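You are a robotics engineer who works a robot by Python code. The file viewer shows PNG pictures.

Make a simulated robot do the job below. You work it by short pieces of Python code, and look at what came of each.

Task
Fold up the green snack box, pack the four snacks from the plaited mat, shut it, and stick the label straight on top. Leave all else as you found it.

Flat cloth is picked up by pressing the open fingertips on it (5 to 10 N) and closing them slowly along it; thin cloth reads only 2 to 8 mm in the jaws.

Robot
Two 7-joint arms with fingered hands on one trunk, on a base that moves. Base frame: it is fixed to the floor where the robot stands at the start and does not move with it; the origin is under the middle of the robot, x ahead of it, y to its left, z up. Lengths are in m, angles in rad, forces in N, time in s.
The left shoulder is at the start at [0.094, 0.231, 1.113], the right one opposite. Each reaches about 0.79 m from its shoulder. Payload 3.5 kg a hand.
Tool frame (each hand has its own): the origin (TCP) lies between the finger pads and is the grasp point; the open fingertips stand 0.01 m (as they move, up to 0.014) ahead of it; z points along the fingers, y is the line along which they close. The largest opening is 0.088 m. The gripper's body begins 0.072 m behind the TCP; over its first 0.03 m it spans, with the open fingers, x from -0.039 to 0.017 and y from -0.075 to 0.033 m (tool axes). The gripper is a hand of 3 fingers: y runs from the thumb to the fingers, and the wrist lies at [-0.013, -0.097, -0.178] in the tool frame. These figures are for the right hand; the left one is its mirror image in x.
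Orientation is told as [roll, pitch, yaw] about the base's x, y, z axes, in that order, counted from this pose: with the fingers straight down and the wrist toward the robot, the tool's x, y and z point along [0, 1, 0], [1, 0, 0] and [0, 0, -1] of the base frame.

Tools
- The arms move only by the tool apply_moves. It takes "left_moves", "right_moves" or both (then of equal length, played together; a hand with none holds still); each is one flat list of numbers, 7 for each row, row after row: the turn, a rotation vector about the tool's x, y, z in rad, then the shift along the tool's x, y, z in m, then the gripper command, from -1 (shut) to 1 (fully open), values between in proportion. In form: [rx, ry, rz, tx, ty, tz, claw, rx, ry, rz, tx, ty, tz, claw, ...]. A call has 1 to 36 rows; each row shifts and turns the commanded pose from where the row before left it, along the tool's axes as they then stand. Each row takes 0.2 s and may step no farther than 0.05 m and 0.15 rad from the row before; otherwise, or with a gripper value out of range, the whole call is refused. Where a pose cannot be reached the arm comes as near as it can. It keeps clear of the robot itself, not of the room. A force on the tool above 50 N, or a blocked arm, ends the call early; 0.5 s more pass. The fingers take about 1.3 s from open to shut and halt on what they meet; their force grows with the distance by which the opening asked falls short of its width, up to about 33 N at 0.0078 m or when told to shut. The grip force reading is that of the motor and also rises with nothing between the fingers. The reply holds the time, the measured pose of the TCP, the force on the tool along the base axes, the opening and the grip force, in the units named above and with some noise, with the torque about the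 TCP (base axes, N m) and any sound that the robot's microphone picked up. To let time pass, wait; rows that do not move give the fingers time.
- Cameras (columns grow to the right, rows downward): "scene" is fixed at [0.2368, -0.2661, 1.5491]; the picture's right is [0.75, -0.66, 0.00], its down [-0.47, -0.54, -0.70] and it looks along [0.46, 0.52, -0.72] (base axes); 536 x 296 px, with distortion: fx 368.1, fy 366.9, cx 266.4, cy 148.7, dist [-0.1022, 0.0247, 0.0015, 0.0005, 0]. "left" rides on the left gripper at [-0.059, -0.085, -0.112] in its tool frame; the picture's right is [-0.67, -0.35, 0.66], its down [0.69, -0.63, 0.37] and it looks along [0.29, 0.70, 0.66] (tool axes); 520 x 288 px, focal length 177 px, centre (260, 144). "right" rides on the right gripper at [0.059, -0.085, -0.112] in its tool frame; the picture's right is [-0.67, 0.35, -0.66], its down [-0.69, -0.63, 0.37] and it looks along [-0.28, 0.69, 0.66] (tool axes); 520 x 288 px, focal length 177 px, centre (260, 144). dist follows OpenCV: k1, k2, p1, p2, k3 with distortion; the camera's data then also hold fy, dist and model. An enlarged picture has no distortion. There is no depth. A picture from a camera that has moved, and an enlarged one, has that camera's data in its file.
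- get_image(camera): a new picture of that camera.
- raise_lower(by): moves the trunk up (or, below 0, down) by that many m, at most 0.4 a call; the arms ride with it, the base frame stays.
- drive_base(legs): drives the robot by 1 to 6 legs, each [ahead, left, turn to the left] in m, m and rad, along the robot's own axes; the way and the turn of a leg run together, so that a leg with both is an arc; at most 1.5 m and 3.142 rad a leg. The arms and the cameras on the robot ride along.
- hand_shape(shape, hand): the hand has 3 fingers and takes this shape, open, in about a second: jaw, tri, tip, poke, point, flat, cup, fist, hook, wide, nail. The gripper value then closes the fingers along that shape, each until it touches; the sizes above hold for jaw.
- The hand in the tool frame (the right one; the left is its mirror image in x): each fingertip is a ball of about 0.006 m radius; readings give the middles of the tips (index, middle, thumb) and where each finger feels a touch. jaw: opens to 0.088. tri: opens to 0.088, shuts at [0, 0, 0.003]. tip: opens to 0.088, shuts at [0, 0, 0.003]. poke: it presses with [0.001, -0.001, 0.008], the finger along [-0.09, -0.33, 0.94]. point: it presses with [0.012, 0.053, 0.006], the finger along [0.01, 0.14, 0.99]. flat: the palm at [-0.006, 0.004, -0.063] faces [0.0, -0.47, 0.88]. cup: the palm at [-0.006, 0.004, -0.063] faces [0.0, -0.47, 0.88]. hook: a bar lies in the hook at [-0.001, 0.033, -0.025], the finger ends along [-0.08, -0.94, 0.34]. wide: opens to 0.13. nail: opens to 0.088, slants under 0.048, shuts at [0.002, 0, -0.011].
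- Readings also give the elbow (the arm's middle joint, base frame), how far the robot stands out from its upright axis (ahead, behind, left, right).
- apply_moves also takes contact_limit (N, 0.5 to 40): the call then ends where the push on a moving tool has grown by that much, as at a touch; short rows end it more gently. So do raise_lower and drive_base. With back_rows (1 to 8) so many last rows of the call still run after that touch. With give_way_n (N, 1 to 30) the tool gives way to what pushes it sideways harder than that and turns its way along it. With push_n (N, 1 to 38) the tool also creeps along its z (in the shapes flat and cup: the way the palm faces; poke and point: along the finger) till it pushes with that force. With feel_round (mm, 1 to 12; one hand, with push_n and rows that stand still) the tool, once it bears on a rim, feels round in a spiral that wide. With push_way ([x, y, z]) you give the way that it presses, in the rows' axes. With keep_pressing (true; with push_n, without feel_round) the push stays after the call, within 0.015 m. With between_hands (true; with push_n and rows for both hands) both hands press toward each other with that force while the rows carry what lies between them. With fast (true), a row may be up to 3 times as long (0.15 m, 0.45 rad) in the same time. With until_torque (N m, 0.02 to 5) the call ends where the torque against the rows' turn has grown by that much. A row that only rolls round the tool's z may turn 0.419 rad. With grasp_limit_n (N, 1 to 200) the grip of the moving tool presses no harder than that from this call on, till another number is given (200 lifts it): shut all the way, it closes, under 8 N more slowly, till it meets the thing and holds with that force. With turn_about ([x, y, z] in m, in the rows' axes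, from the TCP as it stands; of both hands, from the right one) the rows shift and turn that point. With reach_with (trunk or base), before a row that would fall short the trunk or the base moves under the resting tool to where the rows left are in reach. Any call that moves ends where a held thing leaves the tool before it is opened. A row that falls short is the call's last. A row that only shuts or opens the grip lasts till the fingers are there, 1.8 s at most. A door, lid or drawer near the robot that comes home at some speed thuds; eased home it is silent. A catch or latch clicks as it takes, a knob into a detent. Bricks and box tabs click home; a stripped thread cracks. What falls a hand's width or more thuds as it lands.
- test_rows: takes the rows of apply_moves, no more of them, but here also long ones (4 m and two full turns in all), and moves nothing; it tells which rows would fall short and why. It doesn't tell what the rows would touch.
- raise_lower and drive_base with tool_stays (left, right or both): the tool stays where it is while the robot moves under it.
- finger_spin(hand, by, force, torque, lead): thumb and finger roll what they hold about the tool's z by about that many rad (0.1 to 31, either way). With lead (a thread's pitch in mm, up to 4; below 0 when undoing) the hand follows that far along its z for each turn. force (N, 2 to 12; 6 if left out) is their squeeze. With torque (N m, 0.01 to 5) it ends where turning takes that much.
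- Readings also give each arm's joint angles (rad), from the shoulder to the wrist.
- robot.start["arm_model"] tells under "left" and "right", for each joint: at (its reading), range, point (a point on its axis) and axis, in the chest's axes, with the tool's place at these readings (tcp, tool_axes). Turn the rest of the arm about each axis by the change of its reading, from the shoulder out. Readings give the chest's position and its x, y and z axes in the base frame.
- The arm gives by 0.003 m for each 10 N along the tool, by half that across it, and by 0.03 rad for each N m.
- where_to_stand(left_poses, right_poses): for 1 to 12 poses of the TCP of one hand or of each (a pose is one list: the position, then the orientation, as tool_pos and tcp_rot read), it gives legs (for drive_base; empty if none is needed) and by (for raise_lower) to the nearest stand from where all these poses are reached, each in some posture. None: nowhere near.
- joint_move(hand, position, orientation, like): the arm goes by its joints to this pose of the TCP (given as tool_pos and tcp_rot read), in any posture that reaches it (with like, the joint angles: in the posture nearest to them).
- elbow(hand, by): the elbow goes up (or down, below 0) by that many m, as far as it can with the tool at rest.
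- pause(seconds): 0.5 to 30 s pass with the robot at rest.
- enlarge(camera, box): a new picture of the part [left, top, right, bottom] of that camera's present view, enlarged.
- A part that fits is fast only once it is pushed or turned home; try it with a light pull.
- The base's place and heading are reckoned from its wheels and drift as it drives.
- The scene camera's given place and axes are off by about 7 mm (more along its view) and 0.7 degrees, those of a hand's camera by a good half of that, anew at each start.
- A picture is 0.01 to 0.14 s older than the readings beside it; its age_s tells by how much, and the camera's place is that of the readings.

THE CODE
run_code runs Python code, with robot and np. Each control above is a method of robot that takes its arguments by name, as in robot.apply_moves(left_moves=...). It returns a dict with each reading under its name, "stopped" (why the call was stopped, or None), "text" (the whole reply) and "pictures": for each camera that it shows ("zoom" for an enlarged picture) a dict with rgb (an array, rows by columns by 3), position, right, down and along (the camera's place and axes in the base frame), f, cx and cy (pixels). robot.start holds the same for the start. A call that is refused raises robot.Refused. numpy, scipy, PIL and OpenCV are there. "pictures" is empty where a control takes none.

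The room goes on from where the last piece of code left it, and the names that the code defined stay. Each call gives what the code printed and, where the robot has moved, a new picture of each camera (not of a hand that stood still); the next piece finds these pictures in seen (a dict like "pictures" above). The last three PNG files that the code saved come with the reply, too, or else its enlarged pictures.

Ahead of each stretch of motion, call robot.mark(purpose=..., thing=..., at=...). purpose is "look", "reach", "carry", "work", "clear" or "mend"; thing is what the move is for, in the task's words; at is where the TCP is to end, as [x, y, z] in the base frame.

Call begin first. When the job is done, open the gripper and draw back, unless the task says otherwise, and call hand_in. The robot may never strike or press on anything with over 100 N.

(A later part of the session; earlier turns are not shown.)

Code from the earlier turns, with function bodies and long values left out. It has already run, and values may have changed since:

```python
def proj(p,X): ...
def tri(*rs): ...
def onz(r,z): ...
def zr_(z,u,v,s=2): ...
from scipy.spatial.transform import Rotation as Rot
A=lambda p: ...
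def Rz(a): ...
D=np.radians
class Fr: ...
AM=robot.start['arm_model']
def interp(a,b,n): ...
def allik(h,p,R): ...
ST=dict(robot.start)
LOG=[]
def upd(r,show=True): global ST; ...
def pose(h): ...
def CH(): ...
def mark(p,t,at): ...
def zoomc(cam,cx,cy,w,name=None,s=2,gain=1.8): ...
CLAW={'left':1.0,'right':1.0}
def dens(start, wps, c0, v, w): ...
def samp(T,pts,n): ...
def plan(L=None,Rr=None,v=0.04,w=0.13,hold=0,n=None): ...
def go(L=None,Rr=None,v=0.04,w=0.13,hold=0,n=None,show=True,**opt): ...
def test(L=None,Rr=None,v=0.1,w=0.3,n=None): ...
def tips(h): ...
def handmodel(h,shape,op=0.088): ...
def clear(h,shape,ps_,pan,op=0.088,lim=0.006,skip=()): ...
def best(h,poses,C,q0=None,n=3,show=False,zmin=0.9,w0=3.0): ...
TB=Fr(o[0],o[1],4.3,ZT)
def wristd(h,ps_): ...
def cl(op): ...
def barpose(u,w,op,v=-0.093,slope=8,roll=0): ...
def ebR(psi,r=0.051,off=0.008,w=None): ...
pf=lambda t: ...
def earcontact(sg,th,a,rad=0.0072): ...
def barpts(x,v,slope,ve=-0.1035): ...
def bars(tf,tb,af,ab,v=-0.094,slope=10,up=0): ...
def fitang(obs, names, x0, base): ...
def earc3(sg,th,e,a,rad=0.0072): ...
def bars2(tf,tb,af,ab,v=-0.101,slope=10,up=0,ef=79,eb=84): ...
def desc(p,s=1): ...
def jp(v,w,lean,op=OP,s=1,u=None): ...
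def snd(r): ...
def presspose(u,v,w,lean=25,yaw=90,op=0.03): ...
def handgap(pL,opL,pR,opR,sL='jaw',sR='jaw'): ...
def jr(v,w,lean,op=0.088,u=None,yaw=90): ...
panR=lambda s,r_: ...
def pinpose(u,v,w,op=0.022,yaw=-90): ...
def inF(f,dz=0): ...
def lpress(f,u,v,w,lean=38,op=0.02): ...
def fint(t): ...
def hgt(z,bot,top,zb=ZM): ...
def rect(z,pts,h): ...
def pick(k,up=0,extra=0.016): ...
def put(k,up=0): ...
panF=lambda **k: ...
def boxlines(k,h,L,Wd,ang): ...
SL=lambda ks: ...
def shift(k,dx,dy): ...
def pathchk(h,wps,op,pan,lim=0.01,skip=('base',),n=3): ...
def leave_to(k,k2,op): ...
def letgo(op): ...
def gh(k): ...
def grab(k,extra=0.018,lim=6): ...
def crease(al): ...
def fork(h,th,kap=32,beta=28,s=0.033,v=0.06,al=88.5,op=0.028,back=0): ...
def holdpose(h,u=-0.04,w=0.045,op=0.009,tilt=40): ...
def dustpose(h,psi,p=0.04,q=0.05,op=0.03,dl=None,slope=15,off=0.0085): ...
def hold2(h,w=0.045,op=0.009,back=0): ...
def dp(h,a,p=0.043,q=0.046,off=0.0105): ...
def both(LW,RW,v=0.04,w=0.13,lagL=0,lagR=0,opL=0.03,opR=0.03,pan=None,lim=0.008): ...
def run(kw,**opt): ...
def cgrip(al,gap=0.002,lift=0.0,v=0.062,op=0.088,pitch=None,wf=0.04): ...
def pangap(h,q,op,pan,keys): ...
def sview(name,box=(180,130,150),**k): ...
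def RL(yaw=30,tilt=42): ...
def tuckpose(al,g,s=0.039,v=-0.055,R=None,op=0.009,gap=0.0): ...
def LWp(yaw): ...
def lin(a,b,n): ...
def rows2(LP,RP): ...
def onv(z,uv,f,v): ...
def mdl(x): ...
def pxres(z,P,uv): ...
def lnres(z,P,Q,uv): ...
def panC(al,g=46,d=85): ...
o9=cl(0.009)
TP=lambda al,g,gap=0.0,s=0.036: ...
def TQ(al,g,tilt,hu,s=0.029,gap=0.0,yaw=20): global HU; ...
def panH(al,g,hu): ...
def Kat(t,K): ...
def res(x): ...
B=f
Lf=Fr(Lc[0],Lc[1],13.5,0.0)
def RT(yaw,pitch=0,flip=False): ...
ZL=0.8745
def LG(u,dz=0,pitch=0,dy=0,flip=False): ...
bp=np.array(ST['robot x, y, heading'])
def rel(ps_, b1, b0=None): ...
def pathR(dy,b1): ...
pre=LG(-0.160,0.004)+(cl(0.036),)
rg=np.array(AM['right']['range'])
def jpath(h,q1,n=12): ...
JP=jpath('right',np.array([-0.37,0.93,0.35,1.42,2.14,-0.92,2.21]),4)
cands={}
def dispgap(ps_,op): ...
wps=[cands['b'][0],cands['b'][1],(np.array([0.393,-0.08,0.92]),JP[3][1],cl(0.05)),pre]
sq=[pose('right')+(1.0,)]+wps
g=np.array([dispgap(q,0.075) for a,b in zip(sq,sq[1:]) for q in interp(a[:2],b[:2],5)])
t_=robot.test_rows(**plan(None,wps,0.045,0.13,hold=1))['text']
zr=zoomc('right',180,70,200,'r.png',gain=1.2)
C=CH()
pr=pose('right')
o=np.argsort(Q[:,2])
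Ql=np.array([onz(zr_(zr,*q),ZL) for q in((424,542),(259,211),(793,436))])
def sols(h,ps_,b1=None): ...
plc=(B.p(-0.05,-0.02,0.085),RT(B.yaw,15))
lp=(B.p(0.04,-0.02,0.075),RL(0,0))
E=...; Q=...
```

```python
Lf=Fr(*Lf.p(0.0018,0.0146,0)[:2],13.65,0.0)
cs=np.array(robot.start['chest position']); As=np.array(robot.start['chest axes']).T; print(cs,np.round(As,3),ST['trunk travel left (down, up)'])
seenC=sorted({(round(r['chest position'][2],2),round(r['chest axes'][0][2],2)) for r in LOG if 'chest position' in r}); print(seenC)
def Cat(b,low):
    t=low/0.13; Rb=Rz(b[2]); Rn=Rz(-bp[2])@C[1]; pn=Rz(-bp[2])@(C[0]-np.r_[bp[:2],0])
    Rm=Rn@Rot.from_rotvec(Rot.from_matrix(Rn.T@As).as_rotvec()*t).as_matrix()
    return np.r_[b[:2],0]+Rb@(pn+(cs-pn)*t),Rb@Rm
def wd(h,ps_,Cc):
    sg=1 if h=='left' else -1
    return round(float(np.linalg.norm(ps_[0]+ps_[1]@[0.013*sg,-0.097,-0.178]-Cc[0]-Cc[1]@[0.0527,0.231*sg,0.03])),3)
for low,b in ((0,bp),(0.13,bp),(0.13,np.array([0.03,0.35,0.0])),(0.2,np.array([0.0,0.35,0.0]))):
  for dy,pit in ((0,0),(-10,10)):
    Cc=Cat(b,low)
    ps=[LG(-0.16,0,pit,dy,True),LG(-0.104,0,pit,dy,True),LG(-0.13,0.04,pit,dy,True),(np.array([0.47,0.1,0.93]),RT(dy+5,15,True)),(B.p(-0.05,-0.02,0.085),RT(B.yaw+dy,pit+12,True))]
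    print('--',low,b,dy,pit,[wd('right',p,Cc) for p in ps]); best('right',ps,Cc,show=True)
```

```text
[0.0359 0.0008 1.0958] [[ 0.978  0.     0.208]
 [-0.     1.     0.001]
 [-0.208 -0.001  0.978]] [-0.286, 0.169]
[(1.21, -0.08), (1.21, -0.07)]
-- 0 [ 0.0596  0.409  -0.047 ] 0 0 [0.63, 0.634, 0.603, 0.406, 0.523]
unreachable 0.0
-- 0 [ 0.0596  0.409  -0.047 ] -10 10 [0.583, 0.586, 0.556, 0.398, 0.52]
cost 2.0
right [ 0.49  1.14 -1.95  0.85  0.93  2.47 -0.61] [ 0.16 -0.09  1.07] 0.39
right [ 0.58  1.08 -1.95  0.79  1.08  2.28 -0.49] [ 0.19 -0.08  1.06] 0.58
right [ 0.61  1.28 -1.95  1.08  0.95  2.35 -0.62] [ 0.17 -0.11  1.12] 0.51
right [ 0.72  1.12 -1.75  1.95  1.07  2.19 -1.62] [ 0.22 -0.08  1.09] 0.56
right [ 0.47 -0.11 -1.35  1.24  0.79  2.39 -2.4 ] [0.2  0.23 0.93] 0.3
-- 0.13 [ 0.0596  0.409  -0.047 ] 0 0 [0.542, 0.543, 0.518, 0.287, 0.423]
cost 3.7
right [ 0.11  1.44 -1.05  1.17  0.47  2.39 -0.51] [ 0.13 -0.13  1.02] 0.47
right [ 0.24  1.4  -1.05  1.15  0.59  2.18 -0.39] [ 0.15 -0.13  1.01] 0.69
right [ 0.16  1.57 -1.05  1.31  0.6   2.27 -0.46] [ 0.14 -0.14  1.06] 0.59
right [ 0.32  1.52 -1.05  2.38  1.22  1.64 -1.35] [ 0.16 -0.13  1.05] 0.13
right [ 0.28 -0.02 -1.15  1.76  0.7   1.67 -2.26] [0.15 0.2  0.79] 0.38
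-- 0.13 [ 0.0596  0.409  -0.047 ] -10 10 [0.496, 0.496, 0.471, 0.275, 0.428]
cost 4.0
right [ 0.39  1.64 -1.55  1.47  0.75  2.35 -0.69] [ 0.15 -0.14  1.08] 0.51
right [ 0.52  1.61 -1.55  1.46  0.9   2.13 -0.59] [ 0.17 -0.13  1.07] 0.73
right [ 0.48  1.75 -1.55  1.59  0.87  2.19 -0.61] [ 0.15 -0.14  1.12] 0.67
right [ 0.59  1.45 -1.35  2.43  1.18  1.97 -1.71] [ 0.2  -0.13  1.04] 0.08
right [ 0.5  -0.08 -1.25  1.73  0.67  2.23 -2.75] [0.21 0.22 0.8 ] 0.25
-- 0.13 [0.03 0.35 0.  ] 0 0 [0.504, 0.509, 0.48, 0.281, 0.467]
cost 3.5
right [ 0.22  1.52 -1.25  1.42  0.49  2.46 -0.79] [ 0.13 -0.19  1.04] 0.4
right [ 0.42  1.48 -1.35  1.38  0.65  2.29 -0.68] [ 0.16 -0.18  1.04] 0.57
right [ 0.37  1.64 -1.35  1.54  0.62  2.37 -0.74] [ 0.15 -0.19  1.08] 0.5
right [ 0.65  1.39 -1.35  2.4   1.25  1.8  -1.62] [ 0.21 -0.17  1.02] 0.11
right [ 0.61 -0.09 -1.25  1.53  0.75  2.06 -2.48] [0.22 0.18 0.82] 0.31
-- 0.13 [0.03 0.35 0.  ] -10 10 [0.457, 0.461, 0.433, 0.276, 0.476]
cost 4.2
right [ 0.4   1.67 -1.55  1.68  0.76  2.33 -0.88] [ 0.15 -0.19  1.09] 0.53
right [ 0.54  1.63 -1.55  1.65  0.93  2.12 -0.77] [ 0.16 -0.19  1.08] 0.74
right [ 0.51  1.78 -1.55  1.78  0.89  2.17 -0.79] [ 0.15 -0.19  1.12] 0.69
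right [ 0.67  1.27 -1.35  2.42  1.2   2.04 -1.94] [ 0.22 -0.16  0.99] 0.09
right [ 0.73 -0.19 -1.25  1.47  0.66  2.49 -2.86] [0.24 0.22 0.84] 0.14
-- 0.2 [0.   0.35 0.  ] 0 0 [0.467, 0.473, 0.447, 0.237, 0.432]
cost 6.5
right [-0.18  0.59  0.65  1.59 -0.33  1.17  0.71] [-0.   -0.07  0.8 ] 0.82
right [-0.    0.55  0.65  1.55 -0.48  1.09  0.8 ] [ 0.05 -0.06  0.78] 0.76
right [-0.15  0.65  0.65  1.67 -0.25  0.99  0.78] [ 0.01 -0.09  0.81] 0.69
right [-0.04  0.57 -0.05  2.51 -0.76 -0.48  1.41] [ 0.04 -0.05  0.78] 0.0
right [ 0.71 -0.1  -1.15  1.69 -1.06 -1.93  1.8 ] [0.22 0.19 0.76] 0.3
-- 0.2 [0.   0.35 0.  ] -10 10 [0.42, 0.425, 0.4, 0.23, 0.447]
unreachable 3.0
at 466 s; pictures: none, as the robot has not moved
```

```python
def allgap(ps_,op,label=False):
    P,r_,nm=handmodel('right','jaw',op)
    if label: 
        Lp=np.array([[x,0,z] for x in(-0.04,0,0.04) for z in(0.03,0.07,0.11)]); P=np.vstack([P,Lp]); r_=np.r_[r_,np.full(len(Lp),0.002)]
    Pw=ps_[0]+P@ps_[1].T; Ll=Lf.inv(Pw)
    dd=np.stack([np.maximum(0,np.maximum(Ll[:,0]-0.03,(-0.09 if label else -0.117)-Ll[:,0])),np.maximum(0,np.abs(Ll[:,1])-0.062),np.maximum(0,Ll[:,2]-0.876)],1)
    Lb=B.inv(Pw); db=np.stack([np.maximum(0,np.abs(Lb[:,0])-0.076),np.maximum(0,np.abs(Lb[:,1])-0.11),np.maximum(0,Lb[:,2]-0.068)],1)
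    T=TB.inv(Pw); dt=np.stack([np.maximum(0,-T[:,0]),np.maximum(0,Pw[:,2]-0.812)],1)
    return np.array([(np.linalg.norm(dd,axis=1)-r_).min(),(np.linalg.norm(db,axis=1)-r_).min(),(np.linalg.norm(dt,axis=1)-r_).min(),0.72-(Pw[:,0]+r_).max()])
out=[]
for u in (-0.16,-0.19):
  for dz in (0.0,0.03,0.06):
    for pit in (0,15):
        tg=LG(u,dz,pit); Q,E,mg=sols('right',tg); k=(Q[:,5]<0)&(Q[:,4]>0)&(Q[:,6]>0)&(mg>0.45)
        for q in Q[k]:
            JP_=jpath('right',q,12); g=np.array([allgap(p,0.054) for p in JP_]).min(0)
            pts=np.array([p[0] for p in JP_]); ln=np.linalg.norm(np.diff(pts,axis=0),axis=1).sum()
            out.append((g.min(),ln,u,dz,pit,np.round(q,2),np.round(g,3)))
out.sort(key=lambda x:-min(x[0],0.04)+0.02*x[1])
for o in out[:14]: print(round(o[1],2),o[2:])
```

```text
0.97 (-0.19, 0.0, 0, array([ 0.05,  0.34,  1.15,  1.52,  1.7 , -1.93,  2.49]), array([0.011, 0.206, 0.057, 0.022]))
0.66 (-0.19, 0.06, 0, array([-0.35,  0.69,  0.75,  1.65,  1.94, -1.37,  2.55]), array([0.005, 0.191, 0.036, 0.119]))
0.93 (-0.16, 0.0, 0, array([ 0.05,  0.36,  1.05,  1.51,  1.65, -1.81,  2.49]), array([0.009, 0.202, 0.04 , 0.022]))
1.0 (-0.16, 0.0, 0, array([ 0.13,  0.32,  1.15,  1.51,  1.62, -1.93,  2.5 ]), array([0.018, 0.209, 0.04 , 0.009]))
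1.03 (-0.19, 0.0, 0, array([ 0.13,  0.3 ,  1.25,  1.52,  1.67, -2.05,  2.5 ]), array([0.019, 0.213, 0.06 , 0.01 ]))
0.2 (-0.16, 0.03, 15, array([-0.61,  1.54,  0.05,  1.62,  2.38, -0.5 ,  2.3 ]), array([-0.007,  0.399,  0.003,  0.257]))
0.22 (-0.16, 0.0, 15, array([-0.48,  1.45, -0.05,  1.56,  2.27, -0.53,  2.32]), array([-0.008,  0.386, -0.007,  0.246]))
0.24 (-0.19, 0.0, 15, array([-0.62,  1.43,  0.05,  1.58,  2.37, -0.53,  2.2 ]), array([-0.008,  0.386, -0.007,  0.258]))
0.24 (-0.16, 0.03, 15, array([-0.58,  1.42,  0.15,  1.62,  2.17, -0.64,  2.48]), array([-0.008,  0.369, -0.002,  0.238]))
0.29 (-0.19, 0.0, 15, array([-0.6 ,  1.32,  0.15,  1.58,  2.18, -0.65,  2.36]), array([-0.008,  0.355, -0.008,  0.24 ]))
0.31 (-0.16, 0.0, 15, array([-0.46,  1.24,  0.15,  1.57,  2.  , -0.76,  2.54]), array([-0.008,  0.331, -0.008,  0.213]))
0.34 (-0.19, 0.03, 15, array([-0.63,  1.22,  0.35,  1.64,  2.04, -0.84,  2.55]), array([-0.007,  0.317, -0.008,  0.221]))
0.58 (-0.19, 0.06, 0, array([-0.45,  0.8 ,  0.65,  1.64,  2.  , -1.19,  2.48]), array([-0.004,  0.212,  0.023,  0.145]))
0.34 (-0.19, 0.0, 15, array([-0.56,  1.19,  0.25,  1.58,  2.03, -0.8 ,  2.48]), array([-0.007,  0.319, -0.008,  0.22 ]))
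at 466 s; pictures: none, as the robot has not moved
```

```python
for b1 in [(0.03,0.25,0),(0.0,0.16,0),(0.0,0.08,0),(-0.04,0.08,0),(0.0,0.08,12),(0.0,0.16,12),(0.0,0.10,-10)]:
  b=(b1[0],b1[1],D(b1[2]))
  for nm,tg in (('now',pose('right')),('pre',LG(-0.16)),('grasp',LG(-0.104))):
    Q,E,mg=sols('right',tg,b); k=(Q[:,5]>0)&(Q[:,4]>0)&(Q[:,6]>-0.5)&(Q[:,2]<0.5)
    if k.any():
        i=np.argmax(np.where(k,mg,-9)); print(b1,nm,'wd %.2f'%wristd('right',rel(tg,np.array(b))),np.round(Q[i],2),'%.2f'%mg[i],'q3 range',Q[k,2].min().round(2),Q[k,2].max().round(2))
    else: print(b1,nm,'none')
```

```text
(0.03, 0.25, 0) now wd 0.31 [ 1.28  1.69 -2.25  2.28  2.14  0.59  1.8 ] 0.23 q3 range -2.55 -0.65
(0.03, 0.25, 0) pre wd 0.38 [-0.37  1.51 -0.45  2.01  2.2   0.28  2.05] 0.50 q3 range -2.55 -0.25
(0.03, 0.25, 0) grasp wd 0.39 [ 0.24  1.58 -1.05  1.96  2.25  0.39  2.11] 0.56 q3 range -2.55 -0.55
(0.0, 0.16, 0) now wd 0.29 [ 1.47  1.33 -2.35  2.34  2.4   0.95  1.59] 0.17 q3 range -2.55 -1.35
(0.0, 0.16, 0) pre wd 0.34 [ 1.12  1.48 -2.15  2.17  2.14  0.94  2.07] 0.35 q3 range -2.55 -0.55
(0.0, 0.16, 0) grasp wd 0.37 [ 1.16  1.39 -2.05  2.06  2.33  0.84  2.04] 0.46 q3 range -2.55 -0.95
(0.0, 0.08, 0) now wd 0.28 [ 1.55  0.98 -2.35  2.37  2.5   1.29  1.55] 0.14 q3 range -2.55 -1.15
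(0.0, 0.08, 0) pre wd 0.32 [ 1.25  1.22 -2.25  2.26  2.25  1.28  1.88] 0.25 q3 range -2.55 -0.65
(0.0, 0.08, 0) grasp wd 0.35 [ 1.29  1.16 -2.15  2.13  2.43  1.14  1.89] 0.38 q3 range -2.55 -0.85
(-0.04, 0.08, 0) now wd 0.31 [ 1.54  1.02 -2.25  2.26  2.63  1.11  1.54] 0.23 q3 range -2.55 -1.65
(-0.04, 0.08, 0) pre wd 0.34 [ 1.17  1.24 -2.05  2.17  2.4   1.1   1.83] 0.34 q3 range -2.55 -0.85
(-0.04, 0.08, 0) grasp wd 0.37 [ 1.35  1.11 -2.15  2.02  2.53  1.02  1.97] 0.34 q3 range -2.55 -1.15
(0.0, 0.08, 12) now wd 0.26 [-0.07  1.14 -0.65  2.49  2.79  1.15  0.48] 0.02 q3 range -2.55 -0.55
(0.0, 0.08, 12) pre wd 0.30 [-0.47  1.05 -0.35  2.33  2.67  0.82  0.96] 0.19 q3 range -2.55 -0.25
(0.0, 0.08, 12) grasp wd 0.32 [ 0.06  1.34 -0.85  2.25  2.56  0.97  1.36] 0.27 q3 range -2.55 -0.35
(0.0, 0.16, 12) now wd 0.27 [-0.27  1.51 -0.55  2.43  2.75  0.77  0.96] 0.08 q3 range -2.55 -0.45
(0.0, 0.16, 12) pre wd 0.33 [-0.64  1.32 -0.25  2.21  2.49  0.56  1.51] 0.30 q3 range -2.55 -0.15
(0.0, 0.16, 12) grasp wd 0.35 [-0.19  1.49 -0.65  2.14  2.49  0.67  1.68] 0.37 q3 range -2.55 -0.35
(0.0, 0.1, -10) now wd 0.31 [ 1.57  0.92 -2.25  2.25  2.63  1.05  1.52] 0.24 q3 range -2.55 -1.75
(0.0, 0.1, -10) pre wd 0.34 [ 1.29  1.13 -2.15  2.15  2.39  1.04  1.87] 0.37 q3 range -2.55 -1.05
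(0.0, 0.1, -10) grasp wd 0.38 [ 1.38  1.01 -2.15  2.    2.52  0.95  1.94] 0.34 q3 range -2.55 -1.35
at 466 s; pictures: none, as the robot has not moved
```

```python
tg=np.array([0.025,0.175]); d=Rz(-bp[2])[:2,:2]@(tg-bp[:2]); print(d)
mark('reach','label',pose('right')[0])
r=upd(robot.drive_base(legs=[[float(d[0]),float(d[1]),0.0]],tool_stays='right'))
bp=np.array(ST['robot x, y, heading']); C=CH(); print(bp,ST['right_elbow'])
zr=zoomc('right',185,70,230,'r.png',gain=1.2)
```

```text
[-0.0236 -0.2354]
t=471.9 stopped=None
 left p=[0.3327 0.1841 0.9031] rpy=[ 87.7   0.  -88.5] F=[0.6, -1.2, 0.2] M=[0.02, 0.01, 0.0] op=0.0088 g=0.1 q=[-0.02  0.55 -1.15  2.17 -1.13 -0.76  0.09]
 right p=[ 0.3911 -0.0812  0.9092] rpy=[ 63.8  76.7 -81.5] F=[0.9, -1.5, 0.0] M=[-0.02, -0.01, -0.01] op=0.0477 g=0.1 q=[ 1.51  1.33 -2.44  2.37  2.31  0.96  1.62]
[ 0.0247  0.1742 -0.056 ] [0.2278, -0.3205, 1.2512]
at 472 s; pictures: scene, right, left, r.png
```

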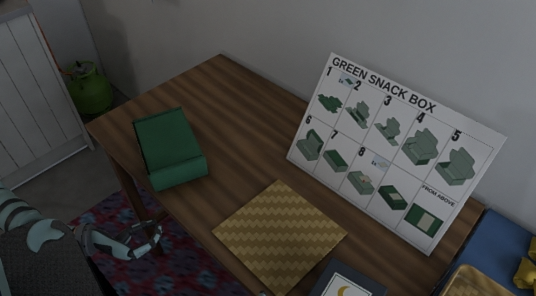

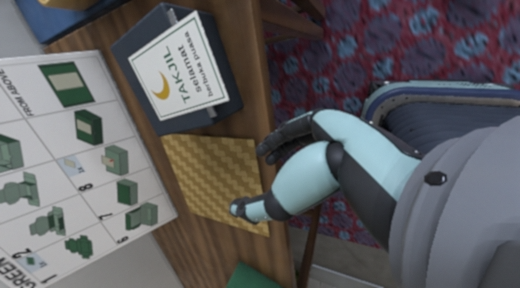

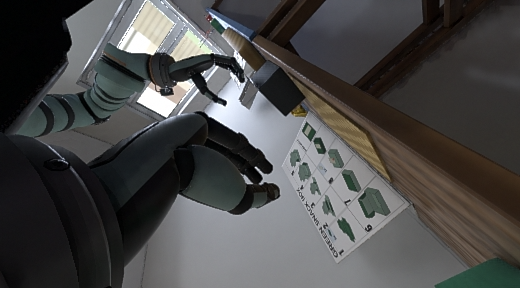

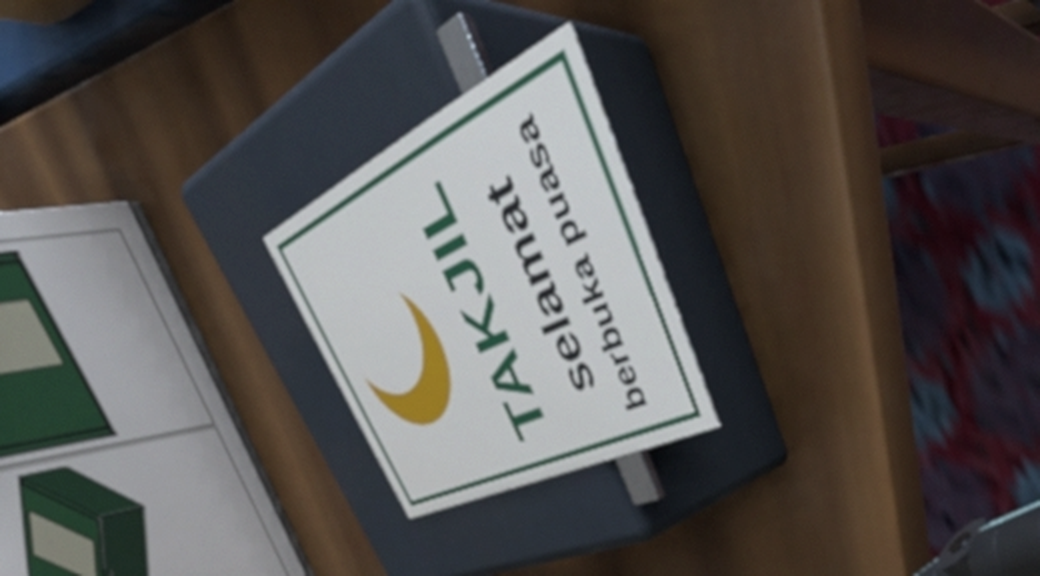

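```python
zrA=zr; cA=[(411,520),(263,238),(570,21),(721,426)]
Ql=np.array([onz(zr_(zr,*q),ZL) for q in cA]); print(np.round(Lf.inv(Ql),4))
ax=(Ql[0]+Ql[1]-Ql[2]-Ql[3])/2; print(np.linalg.norm(ax),np.degrees(np.arctan2(ax[1],ax[0])),np.linalg.norm(Ql[0]-Ql[1]),np.linalg.norm(Ql[2]-Ql[3]))
print('plate',np.round(Lf.inv(onz(zr_(zr,662,497),ZL)),4),np.round(Lf.inv(onz(zr_(zr,462,12),ZL)),4))
Lf=Fr(*((Ql[0]+Ql[1])/2)[:2],np.degrees(np.arctan2(ax[1],ax[0])),0.0)
def LG(u,dz=0,pitch=0,dy=0,flip=False): return (Lf.p(u,0,ZL+dz),RT(Lf.yaw+dy,pitch,flip))
pre=LG(-0.148,0.001)+(cl(0.034),); pr=pose('right')
m=(np.array([0.388,-0.15,0.888]),interp(pr,pre[:2],3)[1][1],cl(0.04))
wps=[m,pre]
sq=[pr]+wps; print(np.round(np.array([dispgap(q,0.045) for a,b in zip(sq,sq[1:]) for q in interp(a[:2],b[:2],5)]).min(0),3))
test(None,wps+[LG(-0.107),LG(-0.12,0.01),LG(-0.14,0.05)],v=0.03,w=0.1)
```

```text
[[-0.0014  0.0405  0.8745]
 [-0.0005 -0.0354  0.8745]
 [-0.1142 -0.0357  0.8745]
 [-0.115   0.0396  0.8745]]
0.11368074851263356 13.937701571629075 0.07591723152024545 0.07527126047707182
plate [-0.0921  0.0511  0.8745] [-0.0908 -0.0469  0.8745]
[0.02  0.826]
every row is in reach
right fingertips at the last pose, as now bent (base frame): [[0.42, -0.185, 0.896], [0.415, -0.171, 0.896], [0.417, -0.18, 0.956]]
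at 472 s; pictures: scene
```

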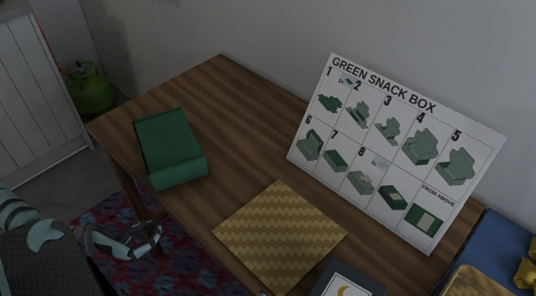

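```python
mark('reach','label',pre[0])
r=go(None,wps,v=0.03,w=0.1,hold=1)
zr=zoomc('right',215,190,300,'r.png',gain=1.2)
pic=robot.get_image(camera='left')['pictures']['left']
P=proj(pic,Lf.p(-0.12,0,ZL))[0]; print(P)
z3=zoomc('left',P[0],P[1],87,'l.png',gain=1.3)
```

```text
t=474.0 stopped=None
 left p=[0.3323 0.1837 0.9033] rpy=[ 87.8   0.  -88.5] F=[0.9, -0.3, -0.2] M=[-0.03, -0.01, 0.0] op=0.0088 g=0.1 q=[-0.02  0.55 -1.15  2.18 -1.12 -0.76  0.08]
 right p=[ 0.4076 -0.1831  0.8761] rpy=[103.1  90.  -62.9] F=[-1.0, 0.0, -0.4] M=[-0.02, -0.03, 0.0] op=0.0345 g=0.1 q=[ 1.12  1.49 -2.12  2.17  2.12  0.87  2.08]
  right joints allow a turn about the tool's z of: [0.175, -5.585]
[243.2356  73.2346]
at 474 s; pictures: scene, right, r.png, l.png
```

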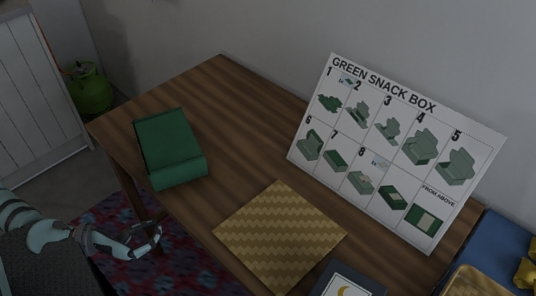

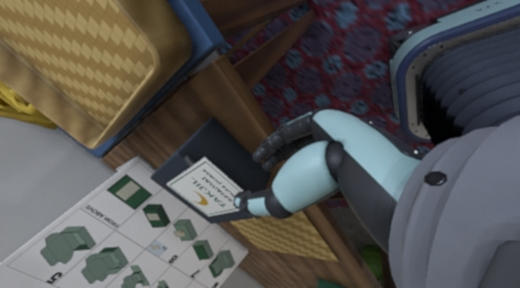

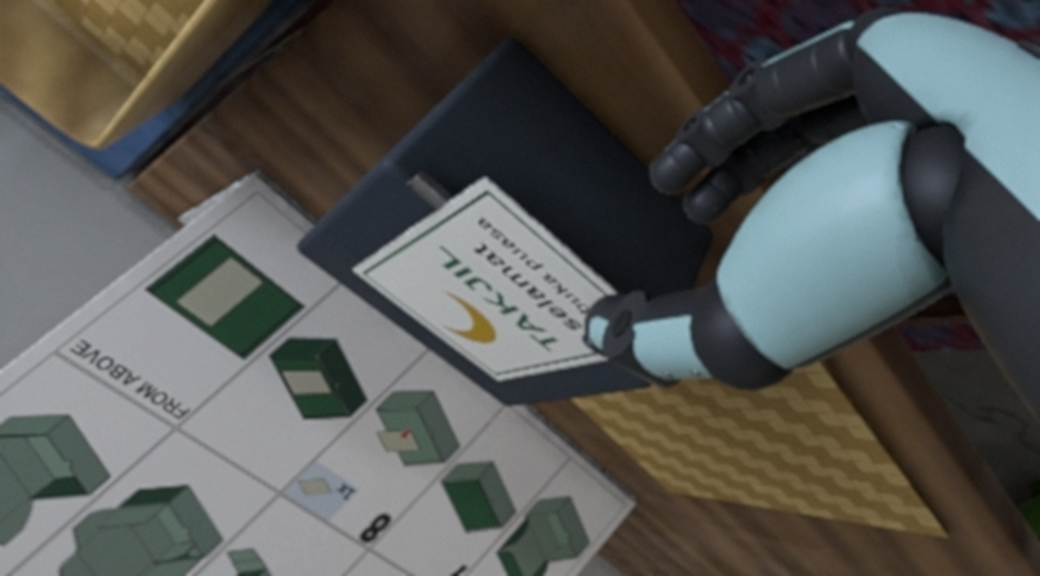

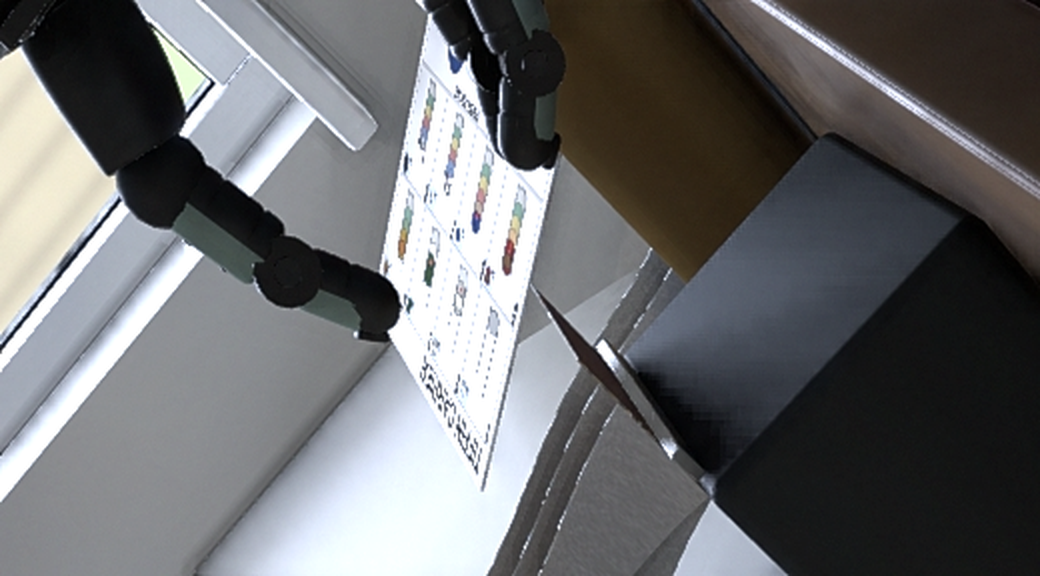

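```python
for a,b in ((cA[0],(499,381)),(cA[1],(353,271)),(cA[2],(486,177))):
    X,e=tri(zr_(zrA,*a),zr_(zr,*b)); print(np.round(Lf.inv(X),4),np.round(e,4),'onz',np.round(Lf.inv(onz(zr_(zr,*b),0.873)),4))
print(np.round(Lf.inv(tips('right')),4))
for nm,uv,v in (('thumb',(376,305),0.0),('idx',(526,143),-0.005),('tip far',(533,287),-0.038),('tip near',(580,360),0.038),('plate near',(672,452),0.049)):
    print(nm,np.round(onv(z3,uv,Lf,v),4))
```

```text
[0.0029 0.0382 0.8722] [0.0002 0.0002] onz [0.0002 0.0374 0.873 ]
[ 0.0019 -0.0382  0.873 ] [0.0004 0.0004] onz [ 0.0009 -0.038   0.873 ]
[-0.112  -0.0384  0.8718] [0.0005 0.0005] onz [-0.1146 -0.0385  0.873 ]
[[-0.1439 -0.0063  0.8541]
 [-0.1444  0.0081  0.8531]
 [-0.1454 -0.0011  0.9003]]
thumb [-0.1421  0.      0.8989]
idx [-0.1392 -0.005   0.8535]
tip far [-0.1116 -0.038   0.8753]
tip near [-0.112   0.038   0.8751]
plate near [-0.0887  0.049   0.8748]
at 474 s; pictures: none, as the robot has not moved
```

```python
ZL=0.874
g1=LG(-0.125)+(cl(0.026),); g2=LG(-0.1075)+(cl(0.018),)
mark('reach','label',g2[0])
r=go(None,[g1,g2],v=0.014,w=0.1,hold=1)
print(np.round(Lf.inv(tips('right')),4))
r=upd(robot.apply_moves(right_moves=[0,0,0,0,0,0,-1.0]*3,grasp_limit_n=12)); CLAW['right']=-1.0
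print(np.round(Lf.inv(tips('right')),4))
zr=zoomc('right',215,170,300,'r.png',gain=1.2)
z3=zoomc('left',P[0]+4,P[1],87,'l.png',gain=1.3)
```

```text
t=475.3 stopped=None
 left p=[0.3323 0.1837 0.9032] rpy=[ 87.8   0.  -88.5] F=[0.1, 0.8, 0.3] M=[-0.05, 0.02, 0.0] op=0.0088 g=0.2 q=[-0.02  0.55 -1.15  2.18 -1.12 -0.76  0.08]
 right p=[ 0.4453 -0.1714  0.8758] rpy=[107.1  89.8 -59. ] F=[0.2, -0.3, 1.0] M=[0.0, 0.02, 0.02] op=0.0188 g=0.1 q=[ 1.18  1.42 -2.09  2.09  2.25  0.82  2.06]
  right joints allow a turn about the tool's z of: [0.175, -5.76]
[[-0.1042 -0.0038  0.8616]
 [-0.1049  0.0106  0.8607]
 [-0.1052 -0.      0.8899]]
t=476.8 stopped=None
 left p=[0.3325 0.184  0.9034] rpy=[ 87.7   0.  -88.5] F=[-1.1, 0.1, -1.1] M=[-0.02, -0.02, -0.01] op=0.0088 g=0.1 q=[-0.02  0.55 -1.15  2.18 -1.12 -0.76  0.08]
 right p=[ 0.4461 -0.1715  0.8763] rpy=[ 79.9  89.8 -86.2] F=[1.5, 1.2, 0.3] M=[0.0, 0.0, 0.02] op=0.0001 g=11.8 q=[ 1.18  1.42 -2.09  2.1   2.26  0.83  2.06]
  left_mean force: [-0.01, 0.07, -0.06]
  right_mean force: [0.4, 0.07, -0.05]
  right_touch: [[0.0063, -0.001, 0.0027], [-0.0103, -0.0016, 0.0023], [0.0013, -0.002, 0.0016]]
  right joints allow a turn about the tool's z of: [0.175, -5.76]
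[[-0.1041 -0.0052  0.8744]
 [-0.1051  0.0111  0.8737]
 [-0.1058 -0.      0.8822]]
at 477 s; pictures: scene, right, r.png, l.png
```

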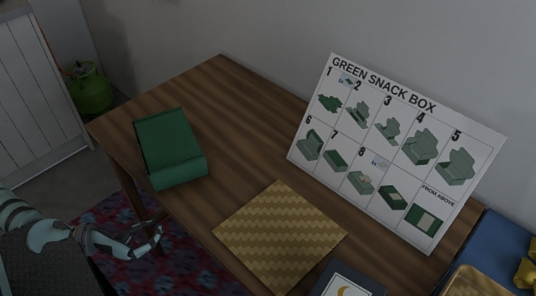

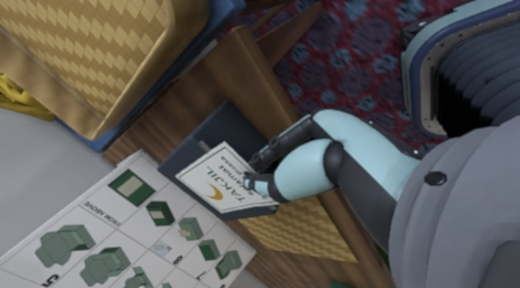

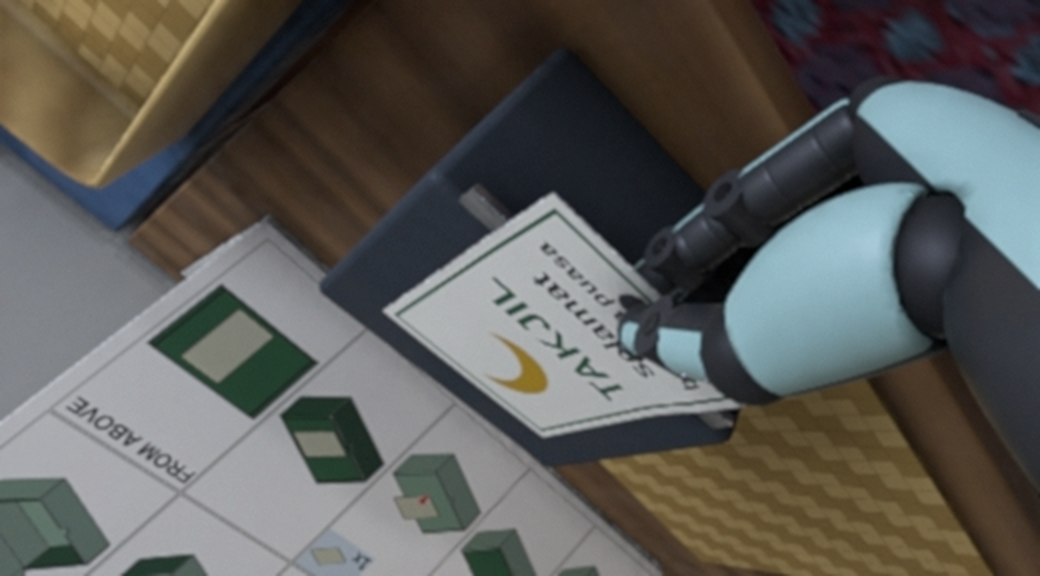

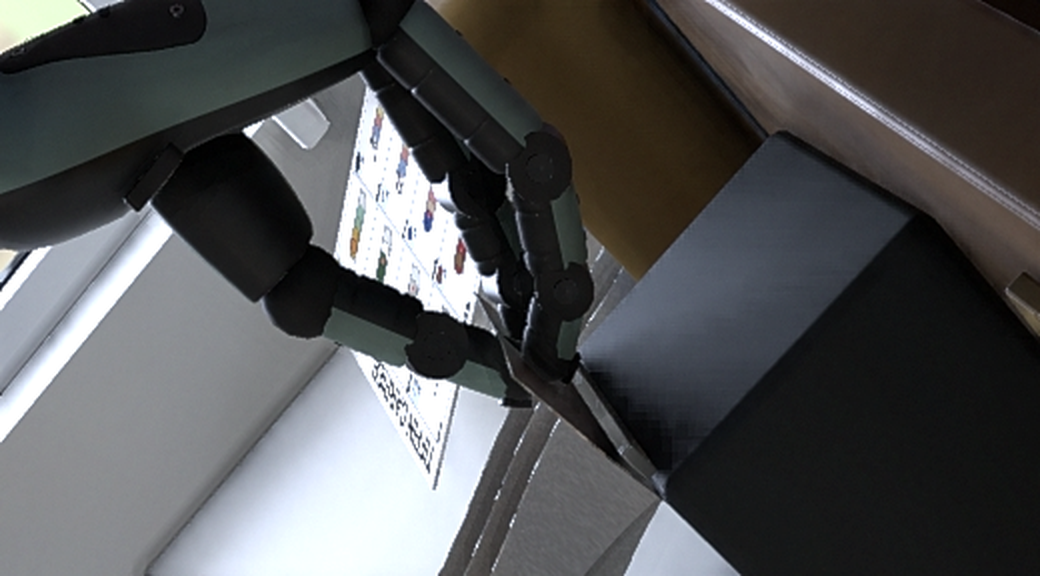

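```python
pr=pose('right'); tg=(pr[0]+Lf.R@[-0.016,0,0.024],pr[1],-1.0)
mark('carry','label: draw it off the dispenser',tg[0])
r=go(None,[tg],v=0.005,contact_limit=6)
zr=zoomc('right',215,170,300,'r.png',gain=1.2)
z3=zoomc('left',P[0]-6,P[1]+8,110,'l.png',gain=1.3)
zs=zoomc('scene',350,272,130,'s.png',gain=1.5)
```

```text
t=478.4 stopped=None
 left p=[0.3322 0.1837 0.9033] rpy=[ 87.8   0.  -88.5] F=[0.2, 0.2, 0.8] M=[-0.04, 0.02, 0.03] op=0.0088 g=0.1 q=[-0.02  0.55 -1.15  2.18 -1.13 -0.76  0.08]
 right p=[ 0.4289 -0.1758  0.8982] rpy=[ 77.6  89.9 -88.5] F=[0.4, 0.0, 0.3] M=[0.03, 0.01, 0.0] op=0.0001 g=11.6 q=[ 1.21  1.51 -2.1   2.19  2.26  0.81  2.02]
  right_touch: [[0.0061, -0.0028, 0.0024], [-0.0096, -0.0009, 0.0025], [0.0003, -0.0013, 0.0023]]
  right joints allow a turn about the tool's z of: [0.175, -5.585]
at 478 s; pictures: scene, right, r.png, l.png, s.png
```

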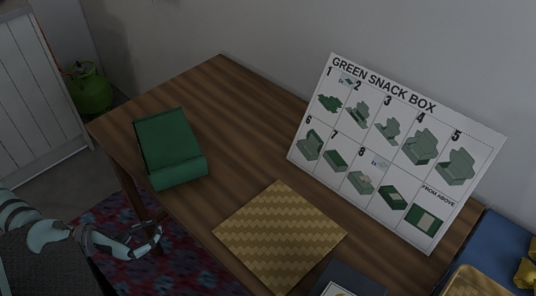

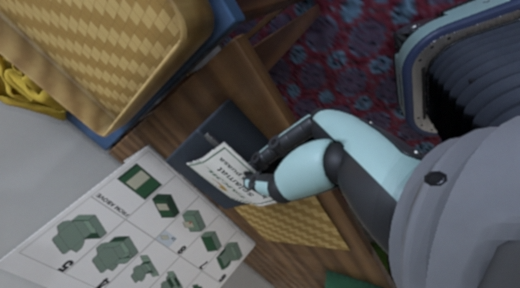

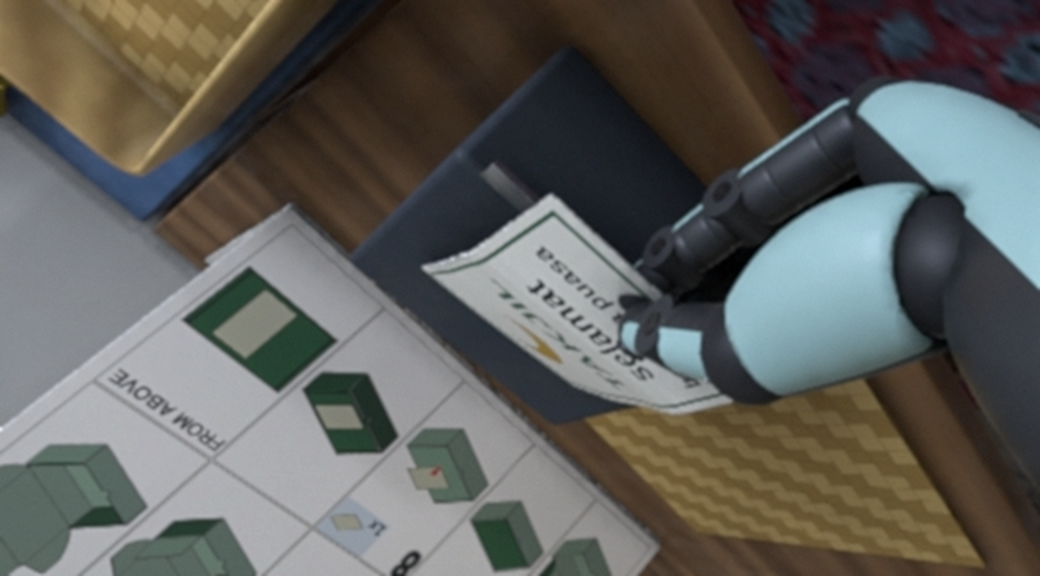

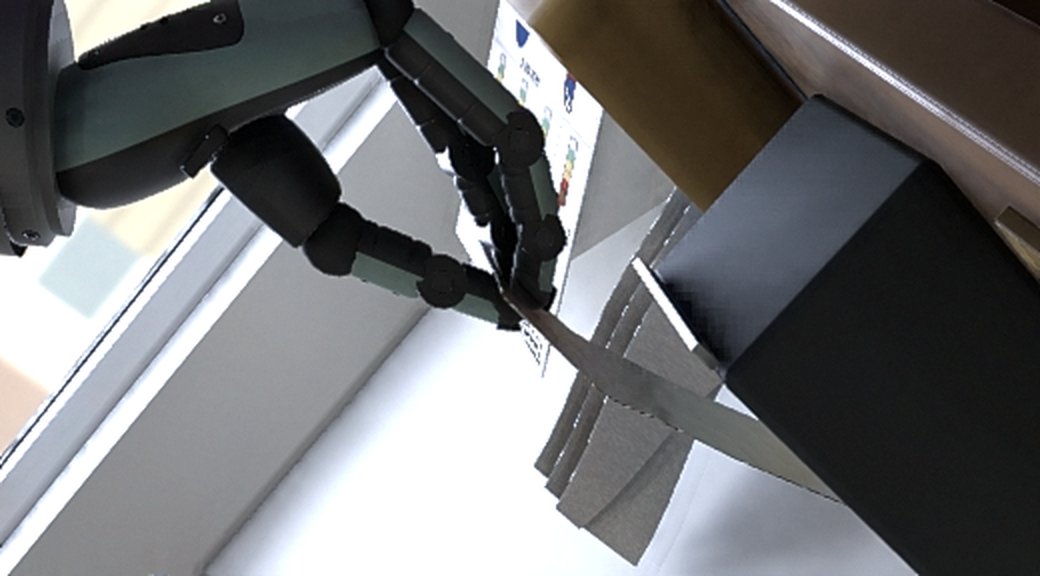

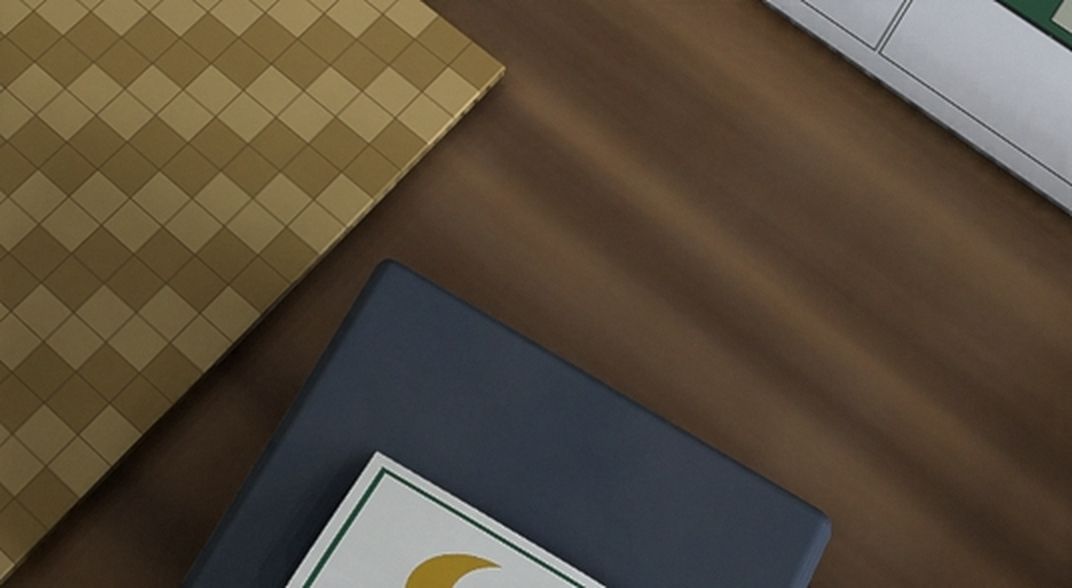

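```python
b1=np.array([0.055,0.47,bp[2]])
Rhov=(B.p(-0.045,-0.02,0.14),RT(B.yaw,5),-1.0); Rlay=(B.p(-0.048,-0.02,0.082),RT(B.yaw,25),-1.0)
RLp=RL(-10,20)
Lhov=(B.p(0.03,0.075,0.15),RLp,o9); Lpin=(B.p(0.035,-0.015,0.072),RLp,o9)
print(handgap(Lpin,0.009,Rlay,0.0),handgap(Lhov,0.009,Rhov,0.0))
for b in ([0.06,0.42,bp[2]],[0.055,0.47,bp[2]],[0.05,0.52,bp[2]],[0.05,0.55,-0.2]):
    b=np.array(b); print(b,'wd',[round(float(wristd(h,rel(q,b))),3) for h,q in (('left',Lpin),('right',Rlay))])
    pr=pose('right'); hv=rel(Rhov,b)
    RW=[(pr[0]+[0.002,0.003,0.035],pr[1]),(pr[0]+[0.03,0.07,0.06],RT(8,0)),(np.array([0.475,0.03,0.955]),RT(-4,0)),hv,rel(Rlay,b),rel((B.p(-0.11,-0.02,0.10),RT(B.yaw,25)),b)]
    LW=[(pose('left')[0]+[0.03,0.06,0.06],interp(pose('left'),rel(Lhov,b),2)[0][1]),rel(Lhov,b),rel(Lhov,b),rel(Lpin,b)]
    kr=plan(None,RW,0.035,0.1); N=len(kr['right_moves'])//7
    kl=plan(LW,None,0.035,0.13)['left_moves']; n=len(kl)//7
    if n>N: kr['right_moves']+=[0,0,0,0,0,0,-1.0]*(n-N)
    else: kl+=[0,0,0,0,0,0,o9]*(N-n)
    print(N,n,robot.test_rows(left_moves=kl,**kr)['text'].split('\nleft fingertips')[0][:400])
```

```text
idx-thumbtip 45 idx-midtip 73
[ 0.06   0.42  -0.056] wd [0.469, 0.414]
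17 14 left hand would fall short: row 4, 5 (row 4: joint 4 at its end (1 is at the shoulder); short by 0.016 m and 0.105 rad; another posture of the arm reaches the last pose; with reach_with the robot looks for a place from which the rows are in reach)
[ 0.055  0.47  -0.056] wd [0.491, 0.385]
16 14 left hand would fall short: row 4, 5 (row 4: joint 4 at its end (1 is at the shoulder); short by 0.016 m and 0.105 rad; another posture of the arm reaches the last pose; with reach_with the robot looks for a place from which the rows are in reach)
[ 0.05   0.52  -0.056] wd [0.516, 0.361]
15 14 left hand would fall short: row 4, 5 (row 4: joint 4 at its end (1 is at the shoulder); short by 0.018 m and 0.122 rad; another posture of the arm reaches the last pose; with reach_with the robot looks for a place from which the rows are in reach)
[ 0.05  0.55 -0.2 ] wd [0.5, 0.373]
15 14 left hand would fall short: row 4, 5 (row 4: joint 4 at its end (1 is at the shoulder); short by 0.017 m and 0.122 rad; another posture of the arm reaches the last pose; with reach_with the robot looks for a place from which the rows are in reach)
at 478 s; pictures: scene
```

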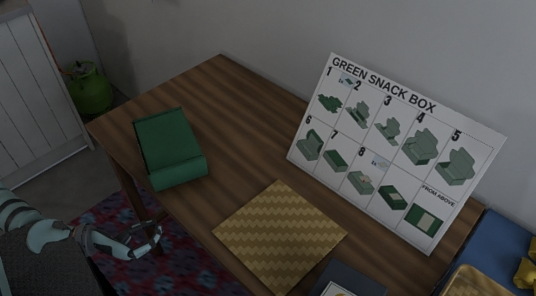

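```python
b1=np.array([0.055,0.47,bp[2]])
Rhov=(B.p(-0.042,-0.02,0.15),RT(B.yaw,0),-1.0)
pr=pose('right'); hv=rel(Rhov,b1)+(-1.0,); lh=rel(Lhov,b1)+(o9,); pL=pose('left')
RW=[(pr[0]+[0.002,0.003,0.035],pr[1]),(pr[0]+[0.03,0.07,0.06],RT(8,0)),(np.array([0.46,0.02,0.958]),RT(-5,0)),hv]
LW=[(pL[0]+[0.085,0.035,0.045],interp(pL,lh[:2],5)[0][1]),(pL[0]+[0.17,0.03,0.055],interp(pL,lh[:2],5)[2][1]),lh]
print(np.round(hv[0],3),np.round(lh[0],3))
kw=both(LW,RW,v=0.03,w=0.11)
dl=dens(pose('left'),LW,CLAW['left'],0.03,0.11); dr=dens(pose('right'),RW,CLAW['right'],0.03,0.11); N=len(kw['left_moves'])//7
PL,_=samp(*dl,N); PR_,_=samp(*dr,N)
for a,b in zip(PL,PR_): print(np.round(a[0],3),np.round(b[0],3),handgap(a,0.009,b,0.0),clear('left','jaw',a,panH(0,88,0.068),0.009,lim=0.03))
```

```text
[0.426 0.123 0.952] [0.522 0.193 0.952]
every row is in reach
[0.356 0.194 0.916] [ 0.43  -0.174  0.925] mid-cuff 304 
[0.381 0.204 0.929] [ 0.438 -0.157  0.939] mid-cuff 296 
[0.405 0.214 0.942] [ 0.447 -0.134  0.948] mid-cuff 280 
[0.426 0.218 0.949] [ 0.457 -0.11   0.956] mid-cuff 259 
[0.444 0.217 0.951] [ 0.459 -0.084  0.958] mid-cuff 231 
[0.462 0.216 0.954] [ 0.459 -0.058  0.958] mid-cuff 203 
[0.48  0.215 0.956] [ 0.46  -0.031  0.958] mid-cuff 178 
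[0.498 0.214 0.958] [ 0.46  -0.004  0.958] mid-cuff 158 
[0.505 0.211 0.957] [0.459 0.022 0.958] mid-cuff 136 
[0.51  0.206 0.956] [0.451 0.047 0.957] mid-midtip 116 
[0.514 0.202 0.955] [0.443 0.073 0.955] idx-midtip 93 
[0.518 0.198 0.954] [0.434 0.098 0.954] idx-midtip 75 
[0.522 0.193 0.952] [0.426 0.123 0.952] idx-midtip 66
at 478 s; pictures: scene
```

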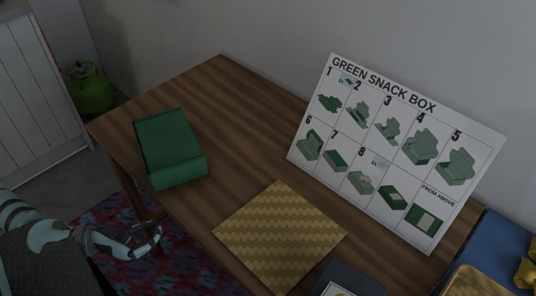

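```python
Lhov=(B.p(0.03,0.095,0.15),RLp,o9); lh=rel(Lhov,b1)+(o9,); LW[-1]=lh
kw=both(LW,RW,v=0.03,w=0.11)
mark('carry','label',hv[0])
r=run(kw)
zr=zoomc('right',235,170,330,'r.png',gain=1.2)
zl=zoomc('left',260,144,520,'l.png',gain=1.6)
pic=A(robot.get_image(camera='scene')['pictures']['scene']); P=proj(pic,pose('right')[0]+[0.05,0,-0.02])[0]
zs=zoomc('scene',P[0],P[1],150,'s.png',gain=1.5)
```

```text
every row is in reach
t=482.1 stopped=None
 left p=[0.5296 0.2141 0.9523] rpy=[  20.1   -0.2 -116.7] F=[0.3, 0.5, -0.2] M=[0.01, 0.02, -0.02] op=0.0088 g=0.0 q=[ 1.33  0.89 -1.36  1.6   2.25 -0.92 -1.14]
 right p=[0.4273 0.1228 0.9518] rpy=[-51.1  89.8 112.4] F=[0.4, 0.7, -0.3] M=[0.01, 0.0, -0.01] op=0.0001 g=11.4 q=[ 1.43  0.3  -1.72  2.04  2.64  2.52  1.33]
  right_touch: [[0.006, -0.0008, 0.0031], [-0.0092, -0.0011, 0.0023], [0.0007, -0.0018, 0.001]]
  left joints allow a turn about the tool's z of: [3.491, -0.524]
  right joints allow a turn about the tool's z of: [1.745, -0.698]
at 482 s; pictures: scene, right, left, r.png, l.png, s.png
```

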